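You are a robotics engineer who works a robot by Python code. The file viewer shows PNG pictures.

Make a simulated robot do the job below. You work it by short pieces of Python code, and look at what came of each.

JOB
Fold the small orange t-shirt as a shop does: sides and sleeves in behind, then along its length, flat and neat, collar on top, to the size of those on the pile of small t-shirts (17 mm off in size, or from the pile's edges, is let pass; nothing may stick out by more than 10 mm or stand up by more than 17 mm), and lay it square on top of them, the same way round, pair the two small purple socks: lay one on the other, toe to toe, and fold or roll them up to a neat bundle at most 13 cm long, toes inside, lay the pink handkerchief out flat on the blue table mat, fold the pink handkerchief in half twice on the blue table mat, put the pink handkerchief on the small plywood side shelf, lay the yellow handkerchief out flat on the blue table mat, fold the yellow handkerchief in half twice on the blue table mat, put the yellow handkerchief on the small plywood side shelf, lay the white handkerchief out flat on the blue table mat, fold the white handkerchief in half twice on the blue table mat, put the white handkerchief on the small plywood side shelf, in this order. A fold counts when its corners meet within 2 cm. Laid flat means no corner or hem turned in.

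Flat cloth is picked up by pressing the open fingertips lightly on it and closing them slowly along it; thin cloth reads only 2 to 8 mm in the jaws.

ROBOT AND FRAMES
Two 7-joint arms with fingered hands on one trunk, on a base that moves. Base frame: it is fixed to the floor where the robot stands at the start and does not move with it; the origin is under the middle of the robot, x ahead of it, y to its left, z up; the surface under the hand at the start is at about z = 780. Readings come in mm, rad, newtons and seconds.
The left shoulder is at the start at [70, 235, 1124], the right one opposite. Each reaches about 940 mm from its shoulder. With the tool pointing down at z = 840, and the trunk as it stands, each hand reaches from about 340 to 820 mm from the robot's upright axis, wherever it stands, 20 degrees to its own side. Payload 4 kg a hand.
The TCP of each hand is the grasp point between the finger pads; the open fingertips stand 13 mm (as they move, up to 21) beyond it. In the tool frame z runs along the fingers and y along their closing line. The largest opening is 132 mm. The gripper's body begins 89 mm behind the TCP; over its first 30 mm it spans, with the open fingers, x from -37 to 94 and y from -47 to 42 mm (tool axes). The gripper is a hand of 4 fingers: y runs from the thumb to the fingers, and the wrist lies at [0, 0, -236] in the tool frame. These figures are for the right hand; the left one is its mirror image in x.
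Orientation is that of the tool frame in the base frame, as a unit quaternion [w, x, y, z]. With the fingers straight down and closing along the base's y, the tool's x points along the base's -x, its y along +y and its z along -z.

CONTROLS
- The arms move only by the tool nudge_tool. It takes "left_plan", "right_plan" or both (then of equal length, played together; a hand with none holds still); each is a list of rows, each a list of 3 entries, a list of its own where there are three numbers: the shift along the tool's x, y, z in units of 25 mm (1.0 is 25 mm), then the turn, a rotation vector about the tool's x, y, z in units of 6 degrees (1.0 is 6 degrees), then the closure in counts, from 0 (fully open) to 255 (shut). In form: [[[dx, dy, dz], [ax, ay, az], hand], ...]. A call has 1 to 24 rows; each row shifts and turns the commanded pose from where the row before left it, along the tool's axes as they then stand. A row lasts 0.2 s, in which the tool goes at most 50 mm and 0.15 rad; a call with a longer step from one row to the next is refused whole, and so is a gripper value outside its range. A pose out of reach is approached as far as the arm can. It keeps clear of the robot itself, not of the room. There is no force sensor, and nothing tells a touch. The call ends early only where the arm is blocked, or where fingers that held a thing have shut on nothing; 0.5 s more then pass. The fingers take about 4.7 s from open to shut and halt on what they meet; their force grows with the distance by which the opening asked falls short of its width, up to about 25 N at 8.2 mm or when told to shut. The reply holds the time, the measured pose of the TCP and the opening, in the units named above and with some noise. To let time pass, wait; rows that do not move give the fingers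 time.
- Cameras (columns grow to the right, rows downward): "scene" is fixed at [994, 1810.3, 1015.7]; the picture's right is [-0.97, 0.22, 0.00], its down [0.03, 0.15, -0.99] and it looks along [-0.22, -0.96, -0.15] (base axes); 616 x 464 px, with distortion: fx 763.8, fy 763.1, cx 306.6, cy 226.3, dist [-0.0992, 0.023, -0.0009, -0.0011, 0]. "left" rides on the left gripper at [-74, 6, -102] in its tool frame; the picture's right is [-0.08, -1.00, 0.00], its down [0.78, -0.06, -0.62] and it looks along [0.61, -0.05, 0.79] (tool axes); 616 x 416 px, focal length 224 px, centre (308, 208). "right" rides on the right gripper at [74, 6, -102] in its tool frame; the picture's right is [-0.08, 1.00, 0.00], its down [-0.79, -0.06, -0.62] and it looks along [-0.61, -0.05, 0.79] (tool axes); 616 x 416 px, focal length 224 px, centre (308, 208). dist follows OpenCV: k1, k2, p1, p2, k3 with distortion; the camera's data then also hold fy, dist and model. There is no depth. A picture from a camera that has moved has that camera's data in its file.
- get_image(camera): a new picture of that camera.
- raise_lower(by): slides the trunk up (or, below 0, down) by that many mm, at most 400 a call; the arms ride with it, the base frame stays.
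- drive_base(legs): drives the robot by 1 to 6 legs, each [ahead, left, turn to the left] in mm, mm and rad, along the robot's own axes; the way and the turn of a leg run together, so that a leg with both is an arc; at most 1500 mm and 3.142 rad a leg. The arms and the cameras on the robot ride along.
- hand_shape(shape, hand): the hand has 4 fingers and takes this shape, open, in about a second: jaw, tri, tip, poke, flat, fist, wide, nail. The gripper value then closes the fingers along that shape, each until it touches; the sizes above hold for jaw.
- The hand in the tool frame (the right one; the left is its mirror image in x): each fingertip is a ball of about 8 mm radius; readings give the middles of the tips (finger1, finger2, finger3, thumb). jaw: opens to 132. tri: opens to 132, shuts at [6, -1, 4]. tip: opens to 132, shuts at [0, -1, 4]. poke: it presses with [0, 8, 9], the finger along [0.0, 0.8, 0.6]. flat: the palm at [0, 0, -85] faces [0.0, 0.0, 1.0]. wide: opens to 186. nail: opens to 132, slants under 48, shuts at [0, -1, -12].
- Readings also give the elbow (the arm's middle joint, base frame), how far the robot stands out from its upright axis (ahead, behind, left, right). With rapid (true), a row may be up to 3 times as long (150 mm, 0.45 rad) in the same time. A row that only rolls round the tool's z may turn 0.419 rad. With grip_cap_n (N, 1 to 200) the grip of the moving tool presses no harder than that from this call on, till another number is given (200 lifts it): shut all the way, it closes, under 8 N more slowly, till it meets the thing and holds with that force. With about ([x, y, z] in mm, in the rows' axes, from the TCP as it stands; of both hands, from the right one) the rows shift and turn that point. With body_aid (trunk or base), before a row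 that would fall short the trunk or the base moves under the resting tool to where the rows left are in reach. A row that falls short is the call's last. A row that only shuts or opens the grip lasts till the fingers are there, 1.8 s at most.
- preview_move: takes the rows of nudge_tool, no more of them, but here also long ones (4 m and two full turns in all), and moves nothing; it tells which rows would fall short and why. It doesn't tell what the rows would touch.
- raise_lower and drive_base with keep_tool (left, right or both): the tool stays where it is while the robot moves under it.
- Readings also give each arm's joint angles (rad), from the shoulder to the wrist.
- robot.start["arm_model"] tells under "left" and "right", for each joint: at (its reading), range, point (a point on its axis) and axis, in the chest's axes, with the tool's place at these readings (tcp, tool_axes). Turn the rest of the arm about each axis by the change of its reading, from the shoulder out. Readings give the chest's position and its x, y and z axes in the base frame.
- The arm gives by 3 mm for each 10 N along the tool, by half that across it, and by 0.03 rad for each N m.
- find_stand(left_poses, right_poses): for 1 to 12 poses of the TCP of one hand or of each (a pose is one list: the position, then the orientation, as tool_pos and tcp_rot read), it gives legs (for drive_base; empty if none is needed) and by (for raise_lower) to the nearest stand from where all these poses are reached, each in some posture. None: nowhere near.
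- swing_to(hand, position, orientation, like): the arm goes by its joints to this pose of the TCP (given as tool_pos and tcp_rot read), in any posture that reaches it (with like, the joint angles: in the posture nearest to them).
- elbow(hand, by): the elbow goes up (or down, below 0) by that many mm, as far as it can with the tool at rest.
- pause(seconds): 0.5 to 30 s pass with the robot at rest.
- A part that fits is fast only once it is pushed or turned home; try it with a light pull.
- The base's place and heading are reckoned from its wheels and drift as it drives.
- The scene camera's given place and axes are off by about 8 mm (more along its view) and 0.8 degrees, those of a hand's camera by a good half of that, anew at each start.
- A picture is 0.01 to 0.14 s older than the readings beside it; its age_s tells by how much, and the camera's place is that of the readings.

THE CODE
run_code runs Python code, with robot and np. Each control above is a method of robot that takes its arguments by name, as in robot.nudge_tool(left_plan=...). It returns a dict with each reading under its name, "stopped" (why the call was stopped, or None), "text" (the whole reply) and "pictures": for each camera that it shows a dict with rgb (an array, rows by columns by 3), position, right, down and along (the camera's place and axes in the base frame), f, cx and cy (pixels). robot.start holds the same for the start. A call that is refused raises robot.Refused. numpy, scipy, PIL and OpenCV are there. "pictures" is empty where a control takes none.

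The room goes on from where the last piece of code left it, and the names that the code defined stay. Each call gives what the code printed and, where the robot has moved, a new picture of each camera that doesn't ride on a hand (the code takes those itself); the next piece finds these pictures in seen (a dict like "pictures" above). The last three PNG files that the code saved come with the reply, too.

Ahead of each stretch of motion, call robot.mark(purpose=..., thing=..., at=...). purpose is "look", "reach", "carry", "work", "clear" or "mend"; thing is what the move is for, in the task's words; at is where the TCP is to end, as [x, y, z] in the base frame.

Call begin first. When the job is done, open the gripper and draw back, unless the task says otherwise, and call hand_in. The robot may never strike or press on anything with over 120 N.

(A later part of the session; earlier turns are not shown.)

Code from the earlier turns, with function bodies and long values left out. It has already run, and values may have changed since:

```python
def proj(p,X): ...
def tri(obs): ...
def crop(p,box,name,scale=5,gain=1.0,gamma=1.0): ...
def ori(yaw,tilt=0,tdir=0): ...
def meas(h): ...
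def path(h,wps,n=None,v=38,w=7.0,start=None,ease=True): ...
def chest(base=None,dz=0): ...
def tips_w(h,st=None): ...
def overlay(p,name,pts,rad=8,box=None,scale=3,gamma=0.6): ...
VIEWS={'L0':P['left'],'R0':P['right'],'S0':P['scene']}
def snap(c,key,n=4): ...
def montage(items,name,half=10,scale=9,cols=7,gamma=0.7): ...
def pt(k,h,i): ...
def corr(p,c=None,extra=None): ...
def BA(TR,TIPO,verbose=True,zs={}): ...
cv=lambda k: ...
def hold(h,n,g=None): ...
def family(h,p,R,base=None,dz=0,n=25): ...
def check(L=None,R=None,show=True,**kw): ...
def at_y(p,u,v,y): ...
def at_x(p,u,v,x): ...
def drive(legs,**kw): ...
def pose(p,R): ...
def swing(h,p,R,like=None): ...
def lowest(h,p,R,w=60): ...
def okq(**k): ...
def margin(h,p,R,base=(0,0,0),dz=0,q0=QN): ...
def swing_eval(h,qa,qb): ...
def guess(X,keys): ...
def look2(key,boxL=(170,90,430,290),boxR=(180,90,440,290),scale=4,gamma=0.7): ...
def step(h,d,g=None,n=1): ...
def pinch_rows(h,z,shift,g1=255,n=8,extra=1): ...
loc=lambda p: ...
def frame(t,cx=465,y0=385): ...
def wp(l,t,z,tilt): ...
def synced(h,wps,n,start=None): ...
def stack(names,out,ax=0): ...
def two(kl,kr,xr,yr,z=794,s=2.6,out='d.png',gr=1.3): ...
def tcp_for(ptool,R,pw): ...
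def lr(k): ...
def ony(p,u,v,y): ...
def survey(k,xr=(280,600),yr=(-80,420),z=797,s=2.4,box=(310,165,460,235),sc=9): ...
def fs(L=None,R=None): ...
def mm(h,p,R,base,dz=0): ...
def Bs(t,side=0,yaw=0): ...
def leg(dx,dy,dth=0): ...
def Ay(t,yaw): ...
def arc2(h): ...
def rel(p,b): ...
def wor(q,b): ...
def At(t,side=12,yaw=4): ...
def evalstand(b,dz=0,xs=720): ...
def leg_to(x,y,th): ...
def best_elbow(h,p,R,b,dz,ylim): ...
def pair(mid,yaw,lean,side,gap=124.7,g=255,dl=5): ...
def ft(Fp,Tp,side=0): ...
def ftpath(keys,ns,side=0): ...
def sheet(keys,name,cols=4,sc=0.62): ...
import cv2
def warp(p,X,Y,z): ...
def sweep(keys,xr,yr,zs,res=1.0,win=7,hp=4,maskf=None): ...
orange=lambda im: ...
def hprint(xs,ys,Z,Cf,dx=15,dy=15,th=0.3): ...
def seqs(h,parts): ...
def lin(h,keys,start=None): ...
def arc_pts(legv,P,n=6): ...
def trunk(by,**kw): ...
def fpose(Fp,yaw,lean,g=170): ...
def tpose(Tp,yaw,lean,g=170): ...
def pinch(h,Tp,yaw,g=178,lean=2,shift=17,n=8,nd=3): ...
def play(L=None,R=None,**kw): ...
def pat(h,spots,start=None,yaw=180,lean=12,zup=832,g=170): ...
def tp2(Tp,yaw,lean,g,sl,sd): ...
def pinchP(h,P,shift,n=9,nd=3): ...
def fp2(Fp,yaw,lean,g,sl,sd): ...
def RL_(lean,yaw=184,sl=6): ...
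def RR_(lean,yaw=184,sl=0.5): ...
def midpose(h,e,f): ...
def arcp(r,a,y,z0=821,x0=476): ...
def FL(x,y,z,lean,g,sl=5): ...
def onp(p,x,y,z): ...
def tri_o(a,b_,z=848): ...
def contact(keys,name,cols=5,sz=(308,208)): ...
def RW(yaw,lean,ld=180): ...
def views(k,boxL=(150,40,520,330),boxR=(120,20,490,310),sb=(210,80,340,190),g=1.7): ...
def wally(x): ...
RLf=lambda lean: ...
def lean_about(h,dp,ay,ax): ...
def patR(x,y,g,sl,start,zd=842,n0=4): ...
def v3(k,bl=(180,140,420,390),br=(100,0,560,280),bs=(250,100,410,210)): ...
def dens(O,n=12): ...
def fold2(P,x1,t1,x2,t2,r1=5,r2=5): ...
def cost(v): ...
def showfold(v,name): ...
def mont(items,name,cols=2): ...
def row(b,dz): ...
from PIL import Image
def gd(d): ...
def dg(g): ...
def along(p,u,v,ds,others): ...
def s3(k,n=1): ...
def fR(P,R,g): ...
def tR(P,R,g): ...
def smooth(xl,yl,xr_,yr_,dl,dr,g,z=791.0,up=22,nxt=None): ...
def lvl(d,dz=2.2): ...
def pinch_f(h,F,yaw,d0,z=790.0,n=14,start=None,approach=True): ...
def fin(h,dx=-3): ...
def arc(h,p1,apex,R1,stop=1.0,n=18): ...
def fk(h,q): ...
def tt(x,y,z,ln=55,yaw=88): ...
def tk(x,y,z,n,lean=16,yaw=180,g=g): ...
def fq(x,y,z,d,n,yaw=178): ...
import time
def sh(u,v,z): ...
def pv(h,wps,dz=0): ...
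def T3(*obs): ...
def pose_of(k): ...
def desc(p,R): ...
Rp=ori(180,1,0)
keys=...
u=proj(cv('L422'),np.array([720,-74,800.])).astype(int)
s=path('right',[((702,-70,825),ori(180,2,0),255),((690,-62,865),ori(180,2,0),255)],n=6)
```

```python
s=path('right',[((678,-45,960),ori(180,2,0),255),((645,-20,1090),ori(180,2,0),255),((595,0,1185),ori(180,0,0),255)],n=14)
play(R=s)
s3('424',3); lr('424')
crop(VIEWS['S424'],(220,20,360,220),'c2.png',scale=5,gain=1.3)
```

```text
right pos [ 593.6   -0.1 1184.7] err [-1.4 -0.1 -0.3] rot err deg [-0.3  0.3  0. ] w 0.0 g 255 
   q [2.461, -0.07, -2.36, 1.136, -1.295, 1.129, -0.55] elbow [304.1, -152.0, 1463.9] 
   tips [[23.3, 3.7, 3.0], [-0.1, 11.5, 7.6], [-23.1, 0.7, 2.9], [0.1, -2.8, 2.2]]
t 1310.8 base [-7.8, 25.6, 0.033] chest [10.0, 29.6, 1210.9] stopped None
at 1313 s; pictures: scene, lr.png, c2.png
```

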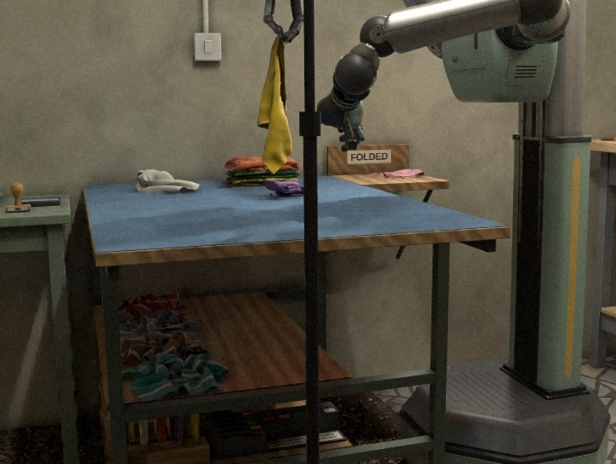

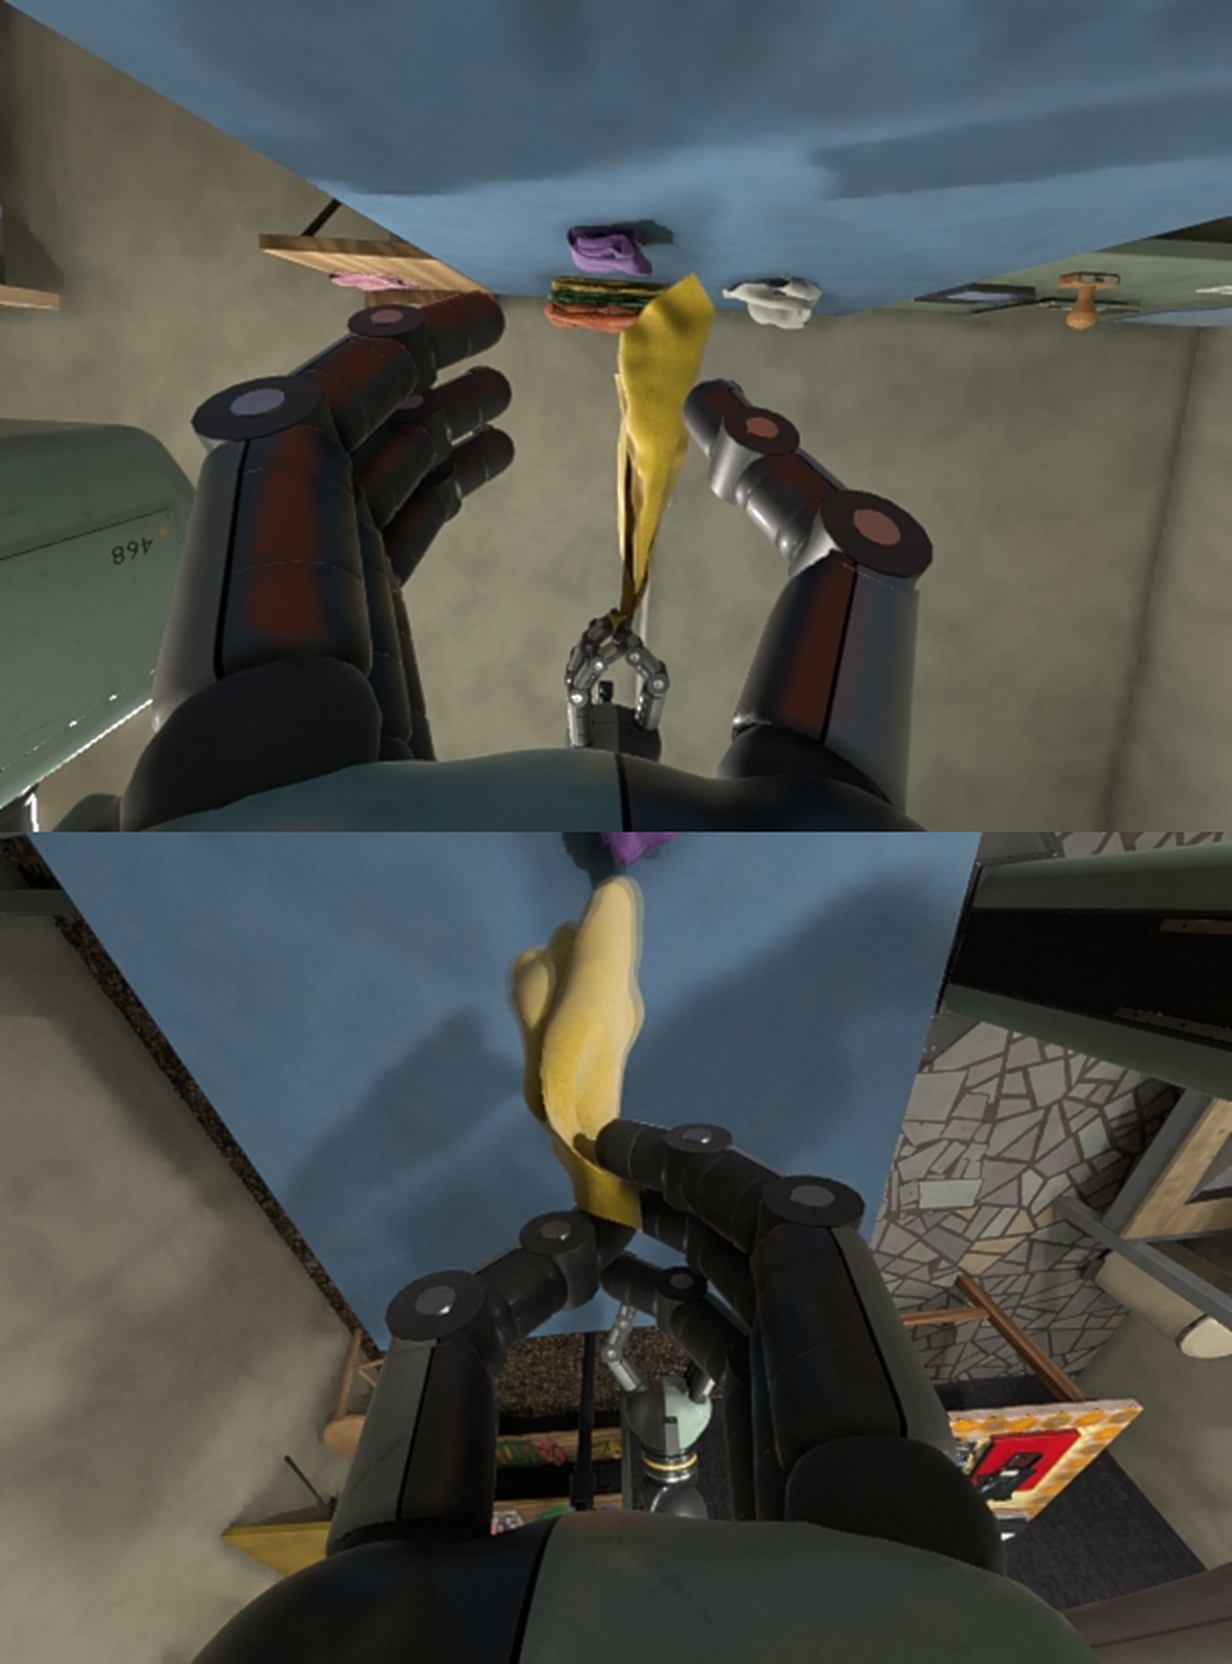

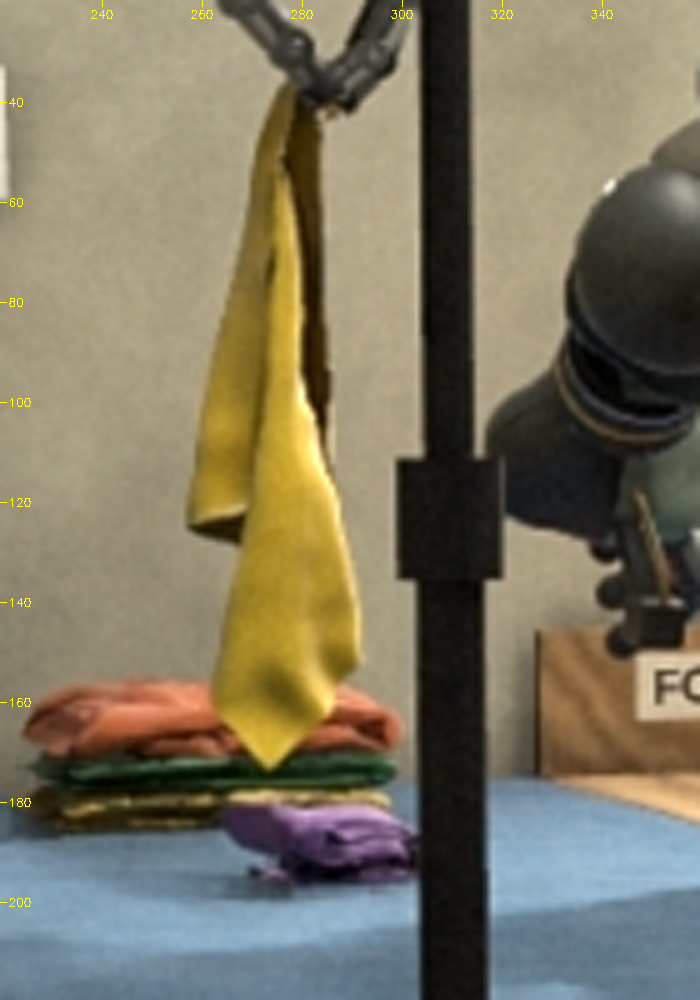

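```python
time.sleep(1.5)
s3('425',1)
crop(VIEWS['L425'],(280,125,380,325),'c1.png',scale=6,gain=1.4)
crop(VIEWS['R425'],(230,0,350,220),'c3.png',scale=5,gain=1.1)
crop(VIEWS['S425'],(240,25,310,185),'c2.png',scale=7,gain=1.4)
```

```text
at 1313 s; pictures: c1.png, c3.png, c2.png
```

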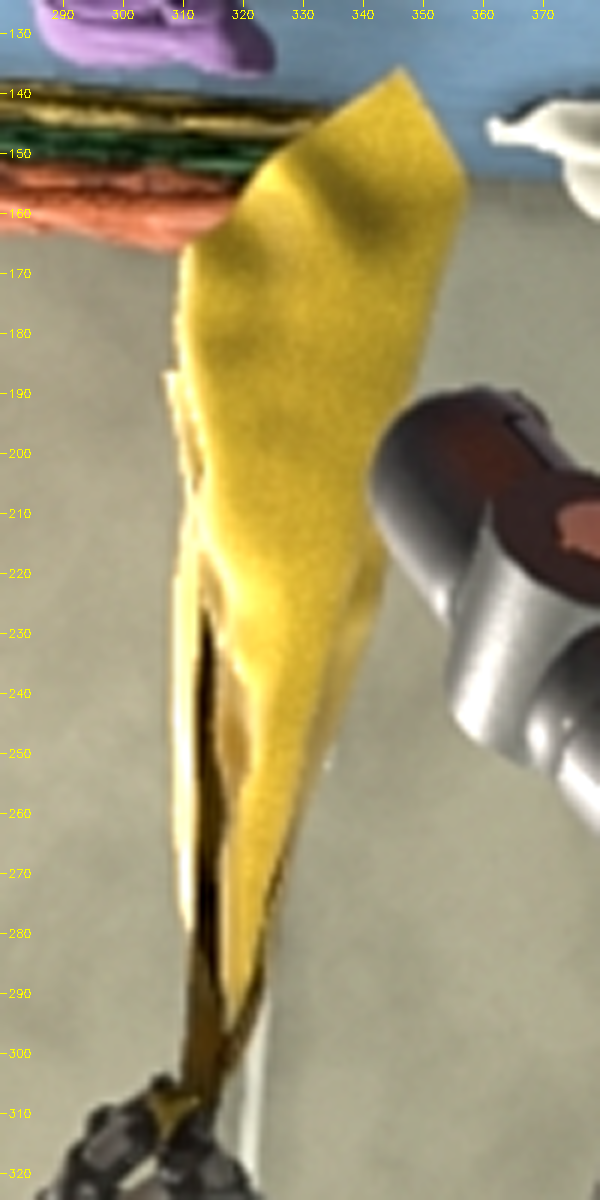

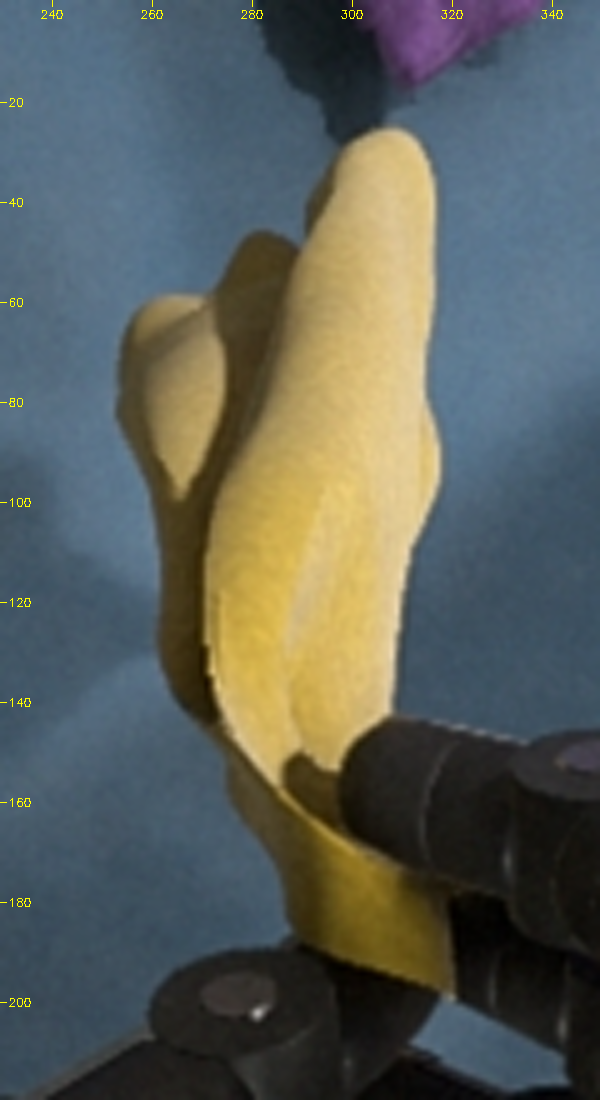

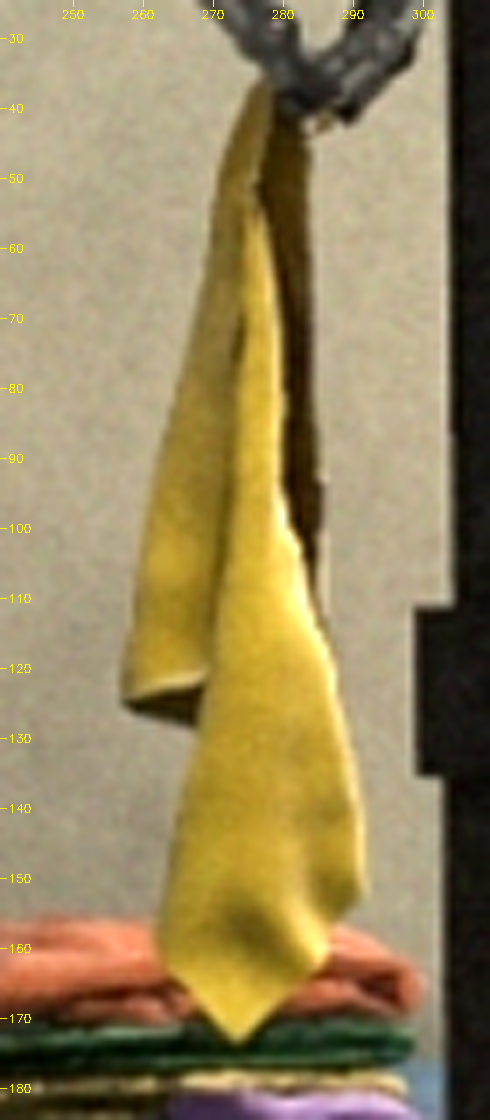

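```python
robot.mark(purpose='work',thing='yellow handkerchief',at=[595,10,1185])
s=path('right',[((598,8,1185),ori(115,0,0),255)],n=12)
play(R=s)
time.sleep(1.5)
s3('426',1)
crop(VIEWS['L426'],(250,115,380,325),'c1.png',scale=6,gain=1.4)
crop(VIEWS['S426'],(240,25,330,185),'c2.png',scale=7,gain=1.4)
```

```text
right pos [ 597.1    7.6 1184.6] err [-0.9 -0.4 -0.4] rot err deg [-0.2  0.1 -0. ] w 0.0 g 255 
   q [2.457, -0.094, -2.375, 1.112, -1.278, 1.147, 0.595] elbow [304.0, -143.0, 1462.0] 
   tips [[22.9, 2.9, 2.8], [-0.1, 11.5, 7.6], [-23.1, 0.7, 2.9], [0.1, -2.8, 2.2]]
t 1315.3 base [-7.8, 25.6, 0.033] chest [10.0, 29.9, 1210.8] stopped None
at 1316 s; pictures: scene, c1.png, c2.png
```

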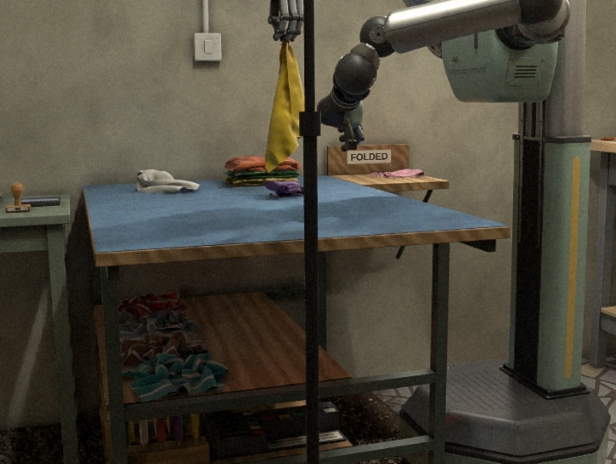

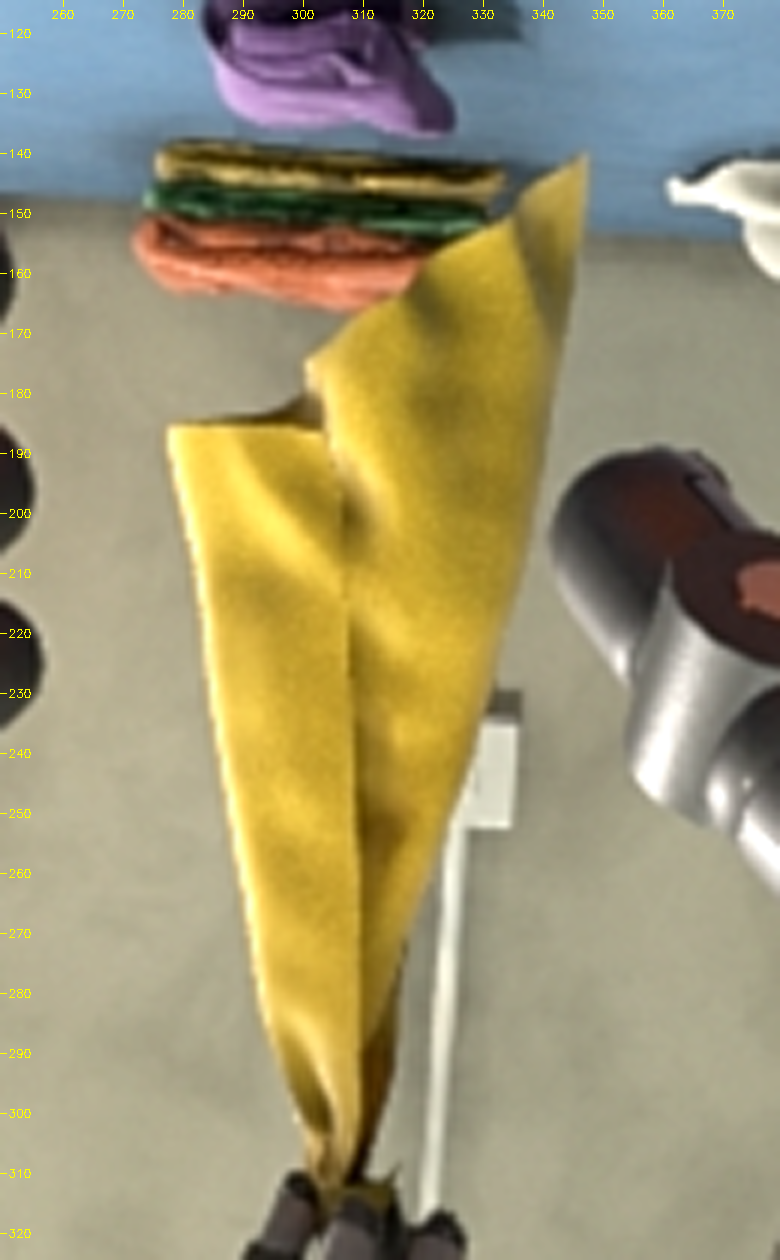

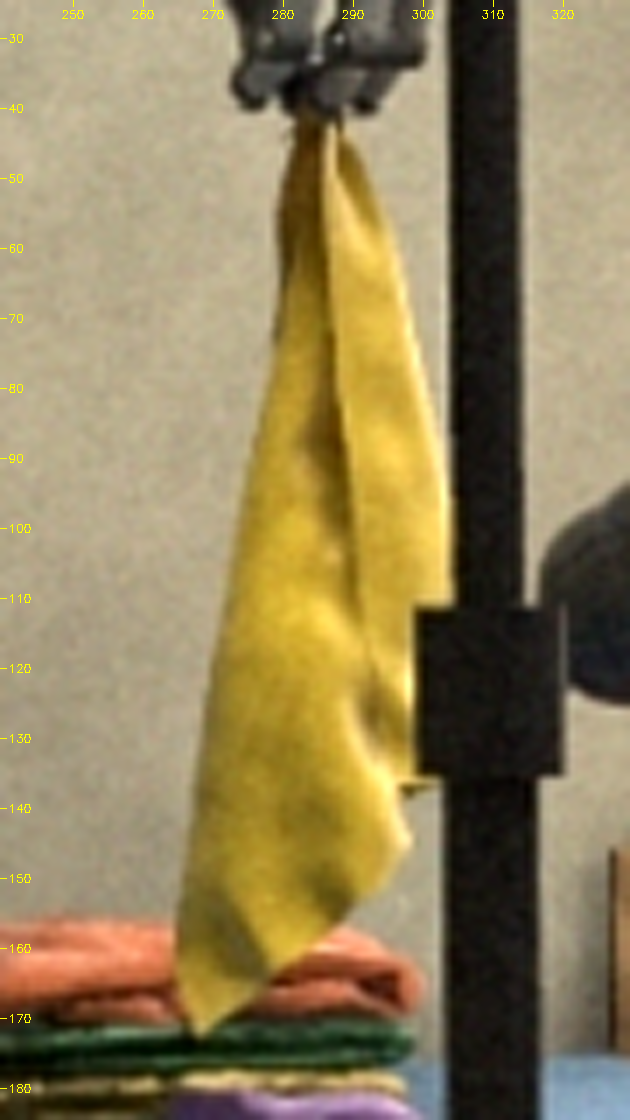

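```python
def moved(k,kfrom,kto):
    """camera k expressed as if the right hand (and cloth) stood as in kto"""
    c=dict(cv(k)); p1,R1=pose_of(kfrom); p2,R2=pose_of(kto); D=R2*R1.inv()
    c['position']=p2+D.apply(np.array(c['position'])-p1)
    for a in ('right','down','along'): c[a]=D.apply(np.array(c[a]))
    return c
L5=moved('L425','R425','R426'); S5=moved('S425','R425','R426'); L6=cv('L426'); S6=cv('S426'); R6=cv('R426')
print('D',tri([(L5,346,136),(L6,347,140.5),(S5,273.5,173.5),(S6,268,172.5)]))
for a,b in (((311,280),(309.5,280)),((311.5,250),(309,250)),((312,230),(308,230)),((311,210),(307.5,210)),((310,186),(304,186))):
    print('edge',tri([(L5,*a),(L6,*b)]))
print('lobe bottom',tri([(L5,307.5,186),(L6,278,186),(R6,305,26)]))
# plan view of sight lines at two heights
import matplotlib; matplotlib.use('Agg')
import matplotlib.pyplot as plt
fig,axs=plt.subplots(1,2,figsize=(13,6.5))
def mask(c):
    rgb=c['rgb'].astype(float); return ((rgb[...,2]<0.68*rgb[...,0])&(rgb[...,1]>0.62*rgb[...,0])&(rgb[...,0]>45))
for ax,z in zip(axs,(965,1040)):
    X,Y=np.meshgrid(np.arange(500,700,1.),np.arange(-100,100,1.),indexing='ij'); P=np.stack([X,Y,np.full_like(X,z)],-1); tot=np.zeros_like(X)
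    for c in (L5,L6,S5,S6,R6):
        uv=np.nan_to_num(proj(c,P),nan=-10).astype(np.float32); tot+=cv2.remap(mask(c).astype(np.float32),uv[...,0],uv[...,1],cv2.INTER_LINEAR)
    ax.imshow(tot[::-1,::-1],extent=(100,-100,500,700)); ax.set_title(str(z)); ax.grid(alpha=.3)
plt.tight_layout(); plt.savefig('m.png',dpi=90); plt.close()
```

```text
D (array([640.6, -21. , 859.1]), [array([ 2.5, -1.5]), array([-0.8,  0.6]), array([1.4, 0.1]), array([ 0.2, -0.7])])
edge (array([ 589.9,    3. , 1114.6]), [array([ 0.4, -1.2]), array([0.2, 1.2])])
edge (array([ 585.2,    3.1, 1059. ]), [array([ 0.3, -1.1]), array([0.1, 1.2])])
edge (array([ 581. ,    2.3, 1022.8]), [array([ 0.2, -0.9]), array([0.1, 0.9])])
edge (array([577.6,   5. , 986.5]), [array([ 0.1, -0.6]), array([0. , 0.6])])
edge (array([568.9,   5.2, 944.1]), [array([-0. ,  0.2]), array([ 0. , -0.2])])
lobe bottom (array([519.9, -21.5, 946. ]), [array([2.8, 1. ]), array([-1.2, -1. ]), array([4.2, 1.5])])
Traceback (most recent call last):
  File "code525", line 13, in <module>
    import matplotlib; matplotlib.use('Agg')
    ^^^^^^^^^^^^^^^^^
ModuleNotFoundError: No module named 'matplotlib'
at 1316 s; pictures: none, as the robot has not moved
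```

```python
def ymask(c):
    rgb=c['rgb'].astype(float); return ((rgb[...,2]<0.68*rgb[...,0])&(rgb[...,1]>0.62*rgb[...,0])&(rgb[...,0]>45))
def hull(cams,zs,xr,yr,mask,out='m.png',s=3):
    ims=[]
    for z in zs:
        X,Y=np.meshgrid(np.arange(xr[1],xr[0],-1/s),np.arange(yr[1],yr[0],-1/s),indexing='ij'); P=np.stack([X,Y,np.full_like(X,z)],-1); tot=np.zeros_like(X)
        for c in cams:
            uv=np.nan_to_num(proj(c,P),nan=-10).astype(np.float32); tot+=cv2.remap(mask(c).astype(np.float32),uv[...,0],uv[...,1],cv2.INTER_LINEAR)
        im=np.repeat((255*(tot/len(cams))**3).astype(np.uint8)[...,None],3,2)
        for x in range(xr[0],xr[1],20): r=int((xr[1]-x)*s); cv2.line(im,(0,r),(im.shape[1],r),(0,120,200),1); cv2.putText(im,str(x),(2,r-2),0,0.4,(255,255,0),1)
        for y in range(yr[0],yr[1],20): c_=int((yr[1]-y)*s); cv2.line(im,(c_,0),(c_,im.shape[0]),(0,120,200),1); cv2.putText(im,str(y),(c_+2,12),0,0.4,(255,255,0),1)
        cv2.putText(im,'z=%d'%z,(40,40),0,0.7,(255,0,0),2); ims.append(im)
    Image.fromarray(np.hstack(ims)).save(out)
hull((L5,L6,S5,S6,R6),(960,1000,1050),(500,680),(-100,60),ymask)
lr('426')
```

```text
at 1316 s; pictures: m.png, lr.png
```

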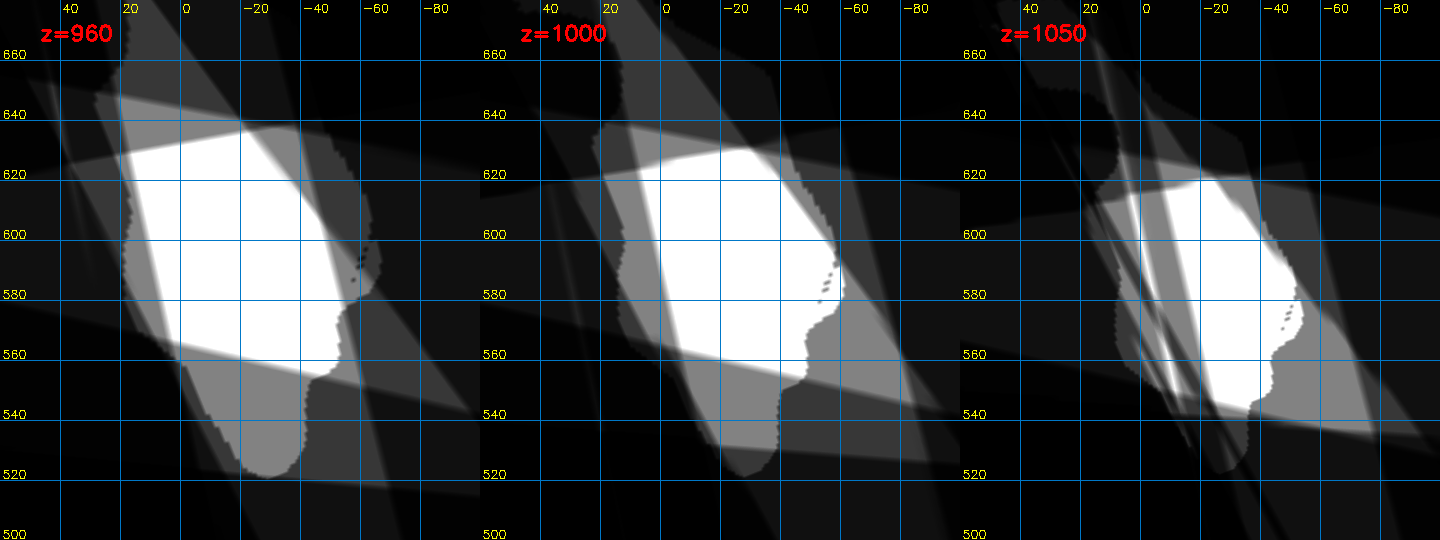

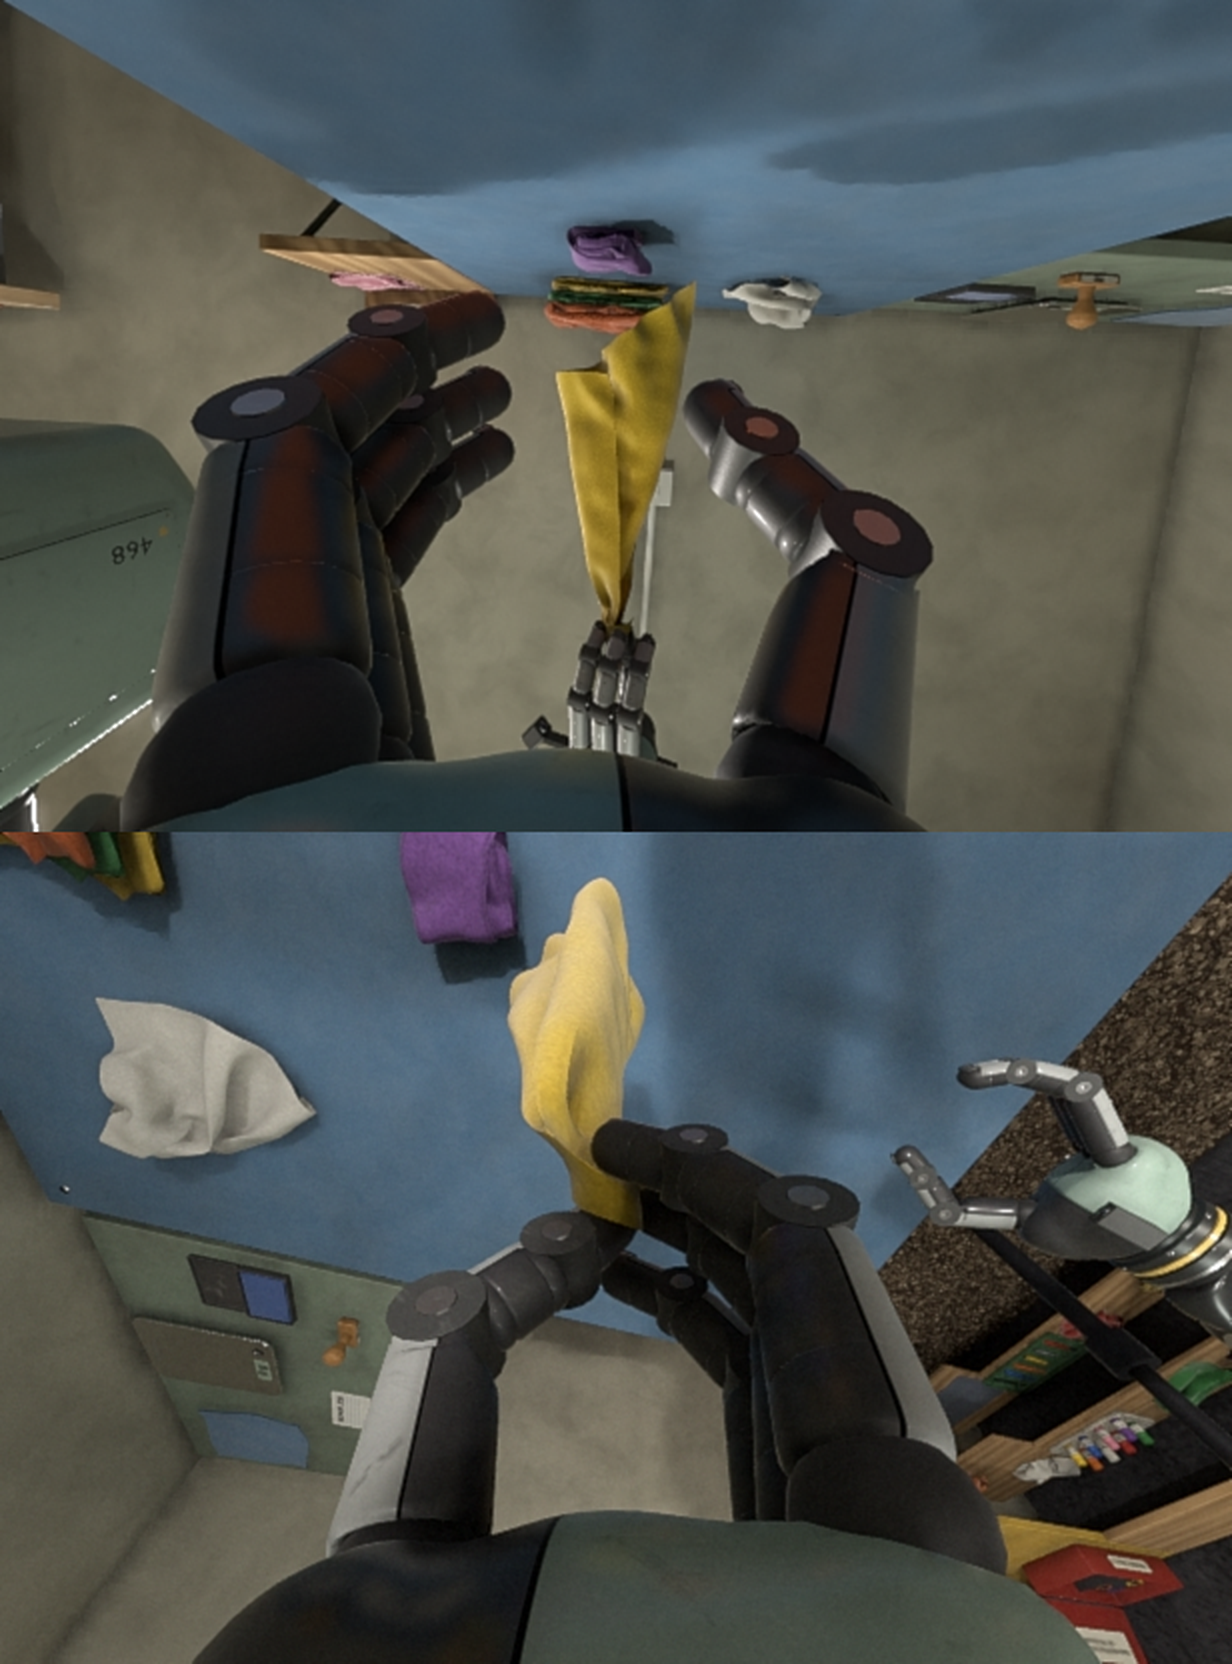

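```python
w=[((605,0,1188),ori(105,35,15),255),((610,-5,1190),ori(100,70,10),255)]
print(pv('right',w))
s=path('right',w,n=12)
play(R=s)
time.sleep(1.5)
s3('427',1)
crop(VIEWS['L427'],(250,115,380,325),'c1.png',scale=6,gain=1.4)
crop(VIEWS['S427'],(230,25,330,185),'c2.png',scale=7,gain=1.4)
lr('427')
```

```text
every row is in reach
right pos [ 610.3   -5.9 1189.6] err [ 0.3 -0.9 -0.4] rot err deg [ 0.  -0.2  0.4] w 0.0 g 255 
   q [2.477, 0.37, -2.073, 2.262, -1.105, -0.663, 1.724] elbow [292.0, -299.0, 1463.1] 
   tips [[22.8, 1.9, 3.3], [-0.1, 11.5, 7.6], [-23.1, 0.7, 2.9], [-0.3, -1.8, 1.6]]
t 1318.8 base [-7.8, 25.6, 0.033] chest [9.7, 29.1, 1210.6] stopped None
at 1322 s; pictures: scene, c1.png, c2.png, lr.png
```

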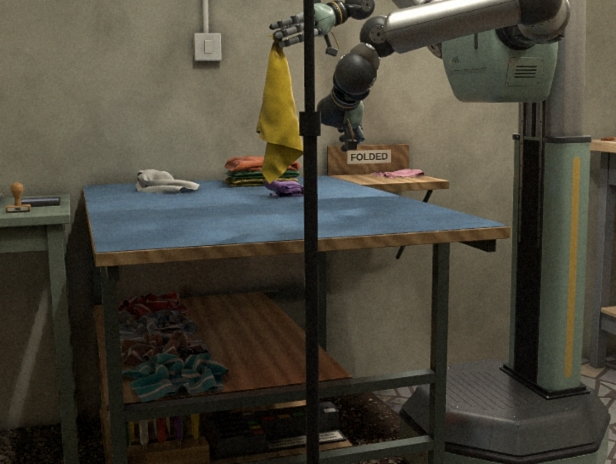

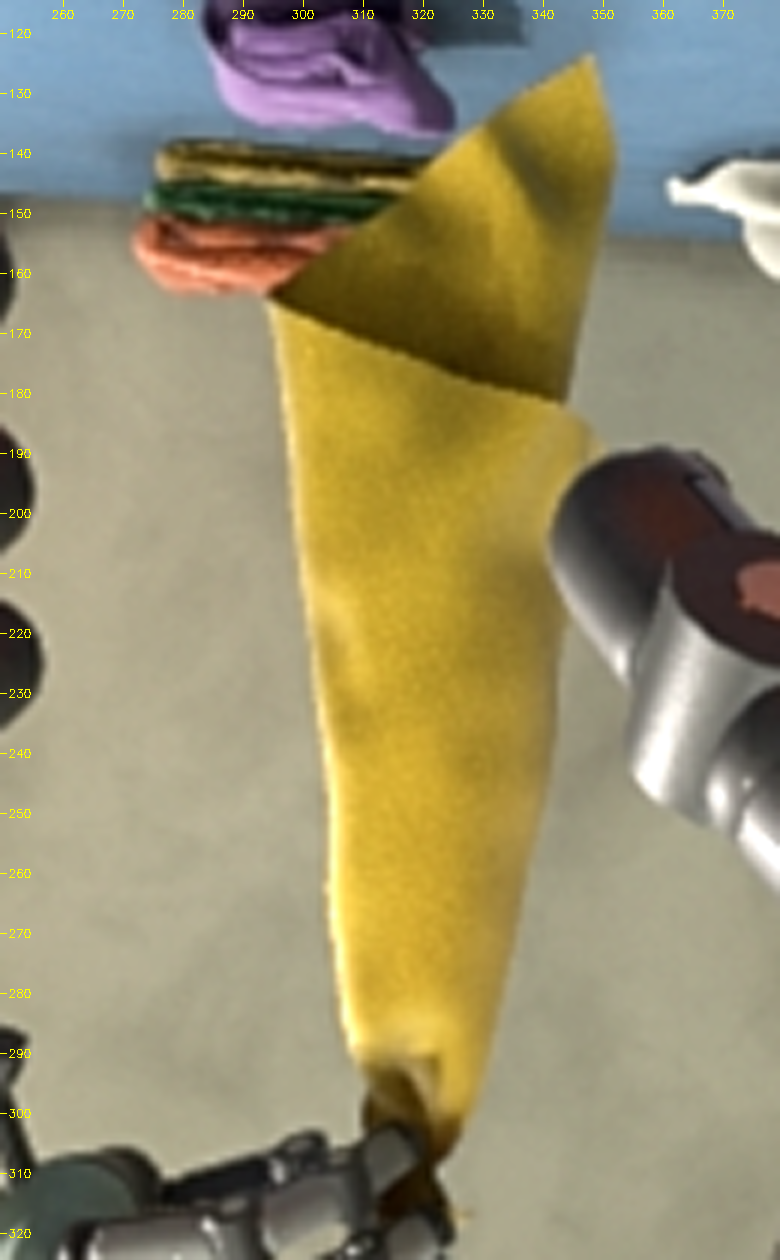

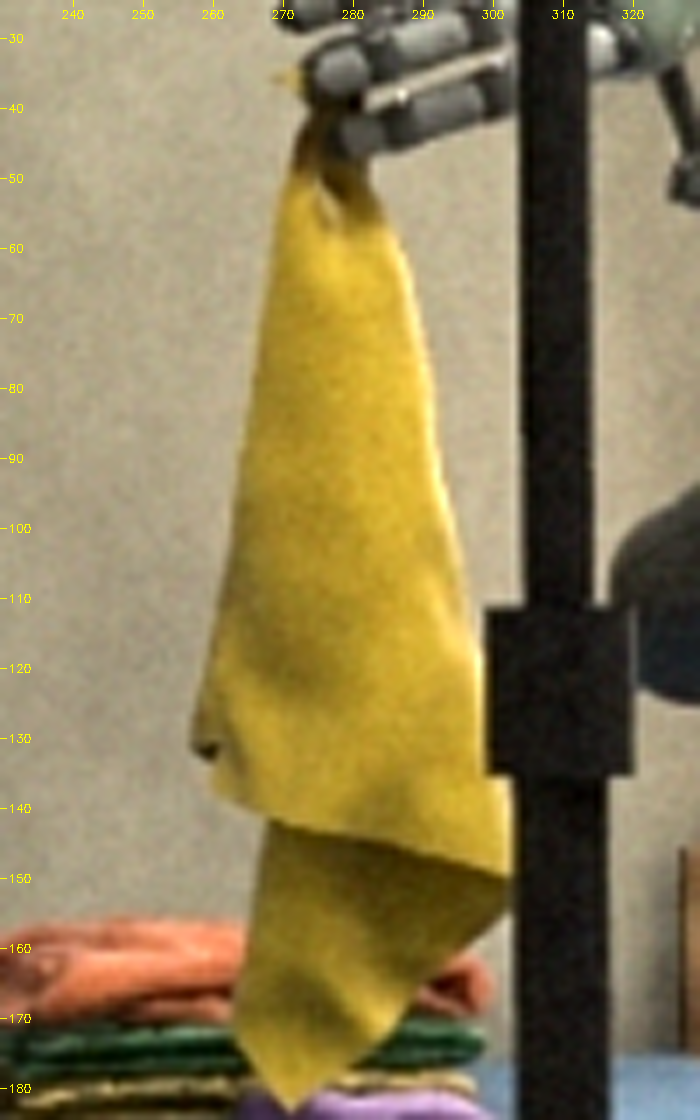

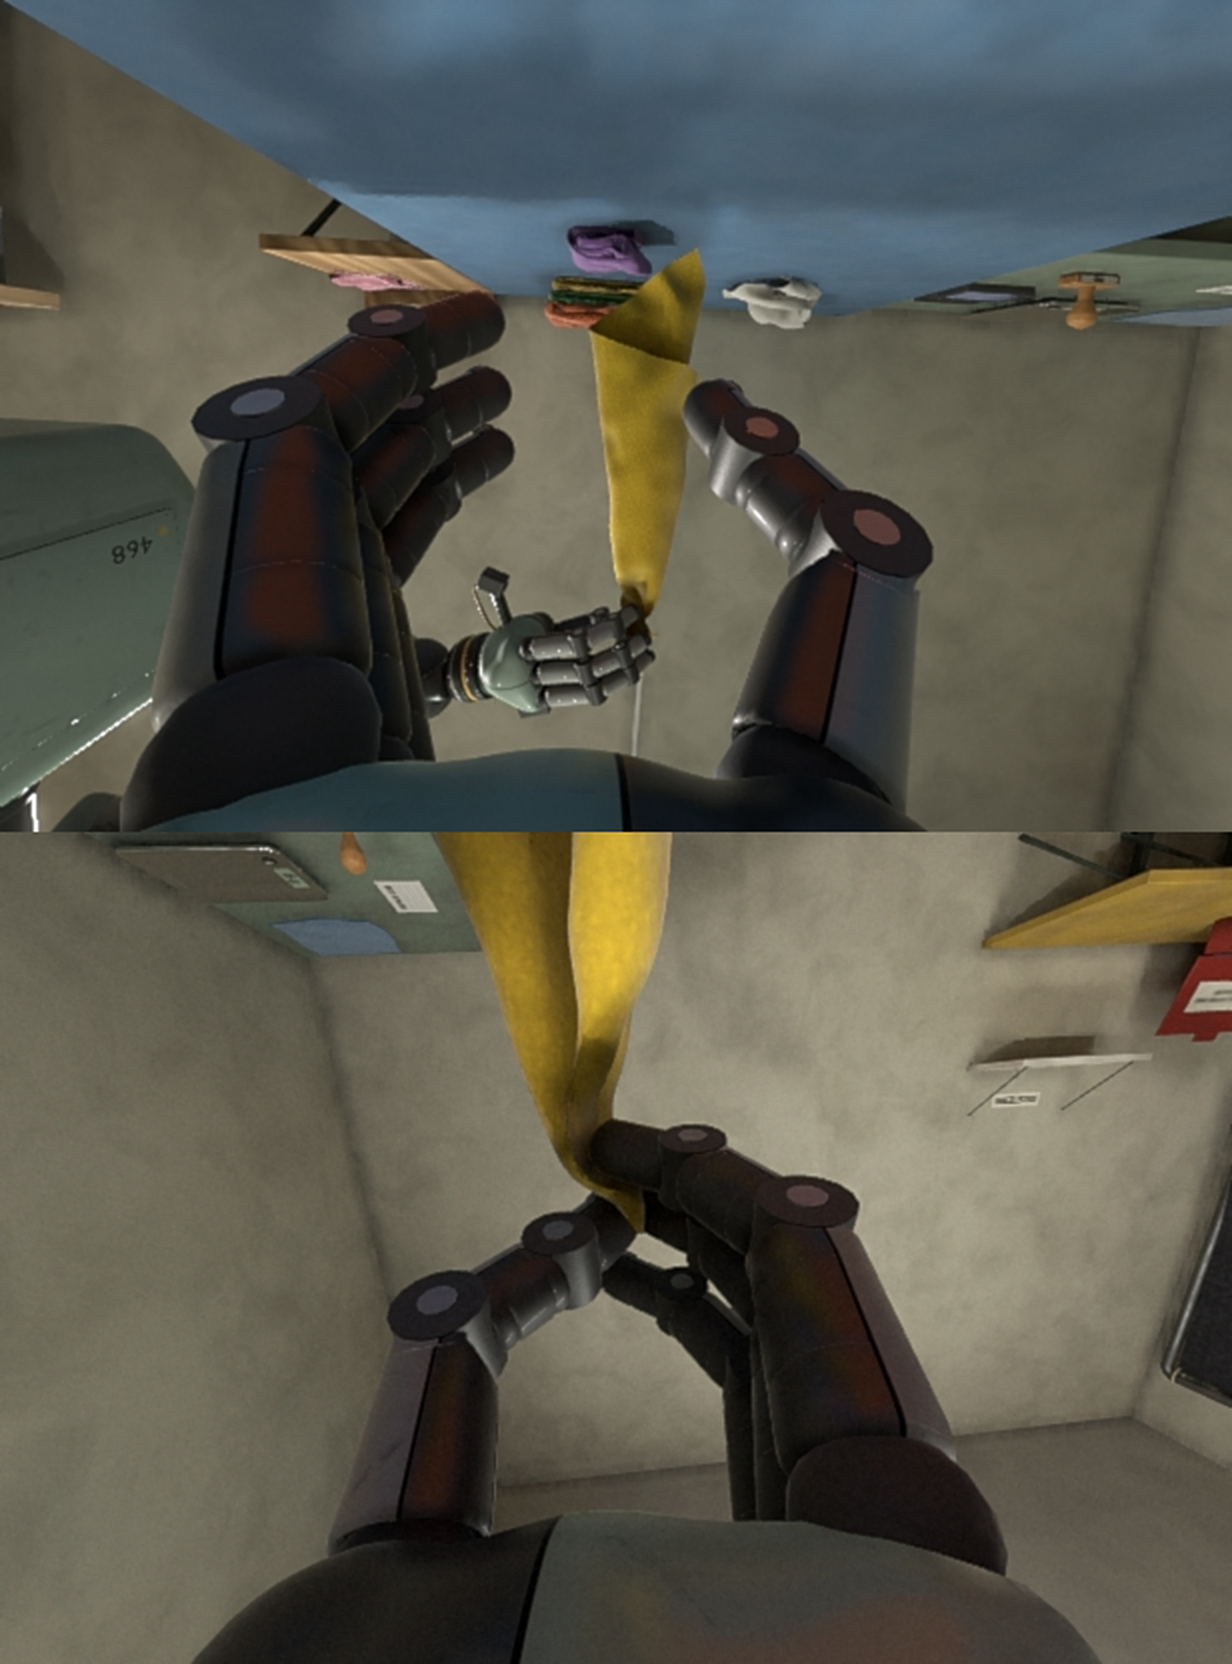

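```python
w=[((605,0,1195),ori(138,70,48),255),((595,10,1200),ori(175,70,85),255)]
print(pv('right',w))
s=path('right',w,n=13)
play(R=s)
time.sleep(1.5)
s3('428',1)
crop(VIEWS['L428'],(250,115,380,325),'c1.png',scale=6,gain=1.4)
crop(VIEWS['S428'],(230,25,330,185),'c2.png',scale=7,gain=1.4)
```

```text
every row is in reach
right pos [ 594.4   10.2 1199.3] err [-0.6  0.2 -0.7] rot err deg [-0.  -0.1  0.1] w 0.0 g 255 
   q [2.171, 0.874, -2.143, 1.784, -0.01, 0.677, 0.152] elbow [290.1, -448.0, 1332.9] 
   tips [[22.8, 1.9, 3.3], [-0.1, 11.5, 7.6], [-23.1, 0.7, 2.9], [-0.3, -1.8, 1.6]]
t 1327.3 base [-7.8, 25.6, 0.033] chest [10.0, 28.0, 1210.9] stopped None
at 1328 s; pictures: scene, c1.png, c2.png
```

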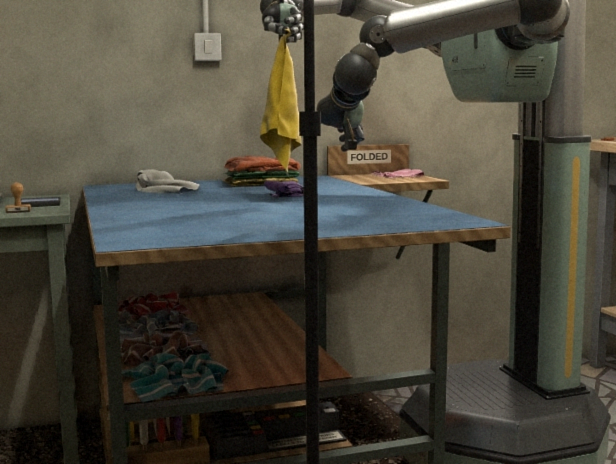

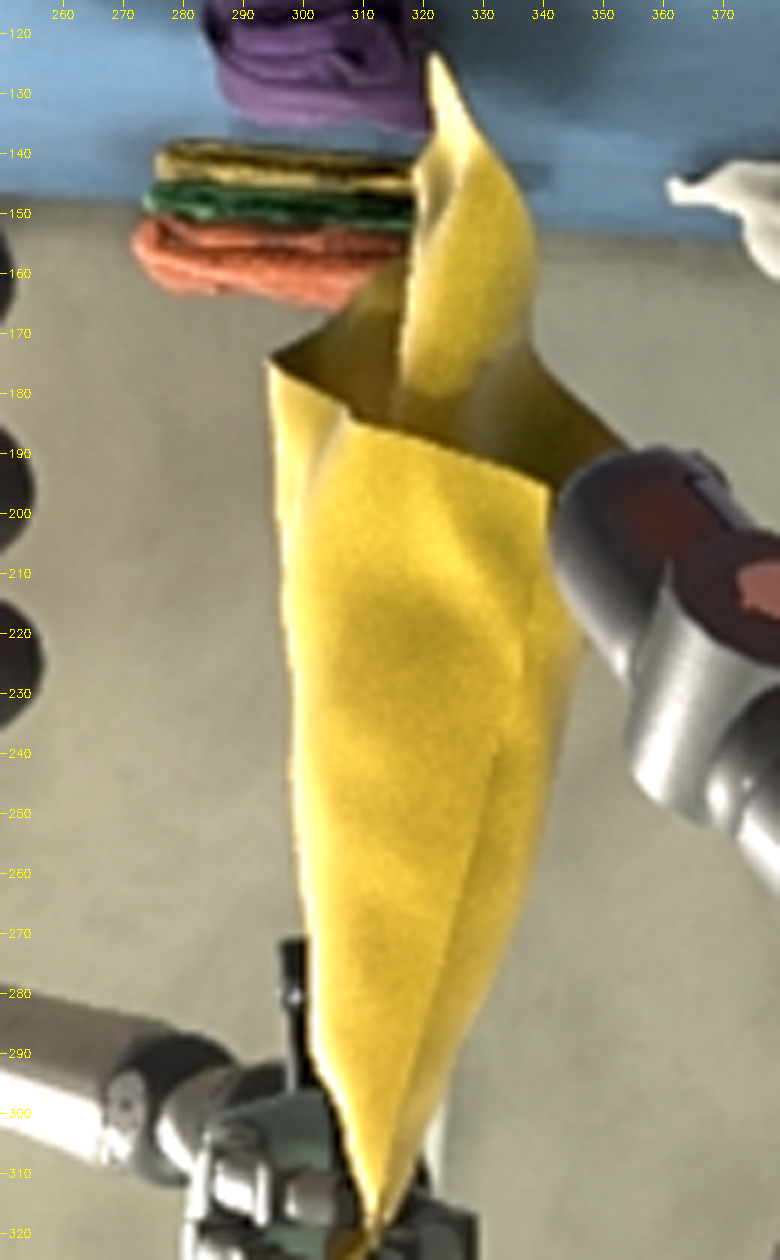

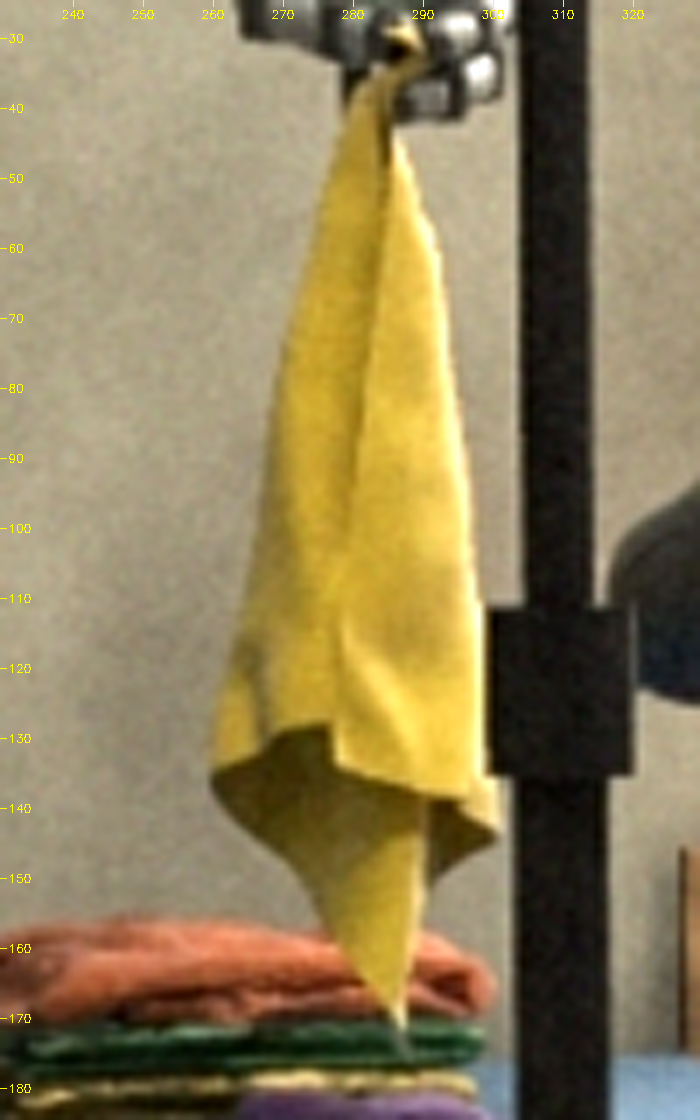

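```python
L7=moved('L427','R427','R428'); S7=moved('S427','R427','R428'); L8=cv('L428'); S8=cv('S428')
print('corner',tri([(L8,341,196),(S8,277.5,134),(S7,260,137)]))
print('corner2',tri([(L8,341,196),(S8,277.5,134)]))
print('D',tri([(L8,322,123),(S8,287.5,176),(S7,271.5,183.5),(L7,348,124)]))
print('near lobe',tri([(L8,294,175),(S8,301,144)]))
print('far lobe',tri([(L8,354,190),(S8,260,135.5)]))
print('kink',tri([(L8,308,184),(S8,295,139)]))
for P in ((595,10,1200),(540,30,1200),(500,40,1200)):
    print(P,[(hd,pv('right',[(P,ori(hd+90,70,hd),255)])[:60]) for hd in (110,125,140)])
for P in ((600,60,965),(545,80,965),(505,90,965)):
    print(P,[(hd,pv('left',[(P,ori(hd-90,78,hd),255)])[:60]) for hd in (255,240,225)])
```

```text
corner (array([628. ,  50. , 954.6]), [array([ 1.8, -0.7]), array([ 0.9, -0.4]), array([ 0.4, -0.1])])
corner2 (array([627.7,  39. , 954.8]), [array([ 0.3, -0.9]), array([ 0.1, -0.6])])
D (array([596.9,  36.3, 846.3]), [array([4.6, 0.2]), array([3.3, 2.5]), array([ 0.3, -1.8]), array([-1.2,  1.1])])
near lobe (array([549.3, -53.7, 924. ]), [array([ 0. , -0.3]), array([ 0. , -0.2])])
far lobe (array([660.4, -14.8, 947.2]), [array([-0.1,  0.7]), array([-0. ,  0.5])])
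kink (array([576. ,  -3.2, 939.6]), [array([ 0.1, -0.5]), array([ 0.1, -0.4])])
(595, 10, 1200) [(110, 'every row is in reach'), (125, 'every row is in reach'), (140, 'every row is in reach')]
(540, 30, 1200) [(110, 'every row is in reach'), (125, 'every row is in reach'), (140, 'every row is in reach')]
(500, 40, 1200) [(110, 'every row is in reach'), (125, 'every row is in reach'), (140, 'every row is in reach')]
(600, 60, 965) [(255, 'every row is in reach'), (240, 'every row is in reach'), (225, 'left hand would fall short: row 1 (row 1: joint 6 at its end')]
(545, 80, 965) [(255, 'every row is in reach'), (240, 'every row is in reach'), (225, 'every row is in reach')]
(505, 90, 965) [(255, 'every row is in reach'), (240, 'every row is in reach'), (225, 'every row is in reach')]
at 1328 s; pictures: scene
```

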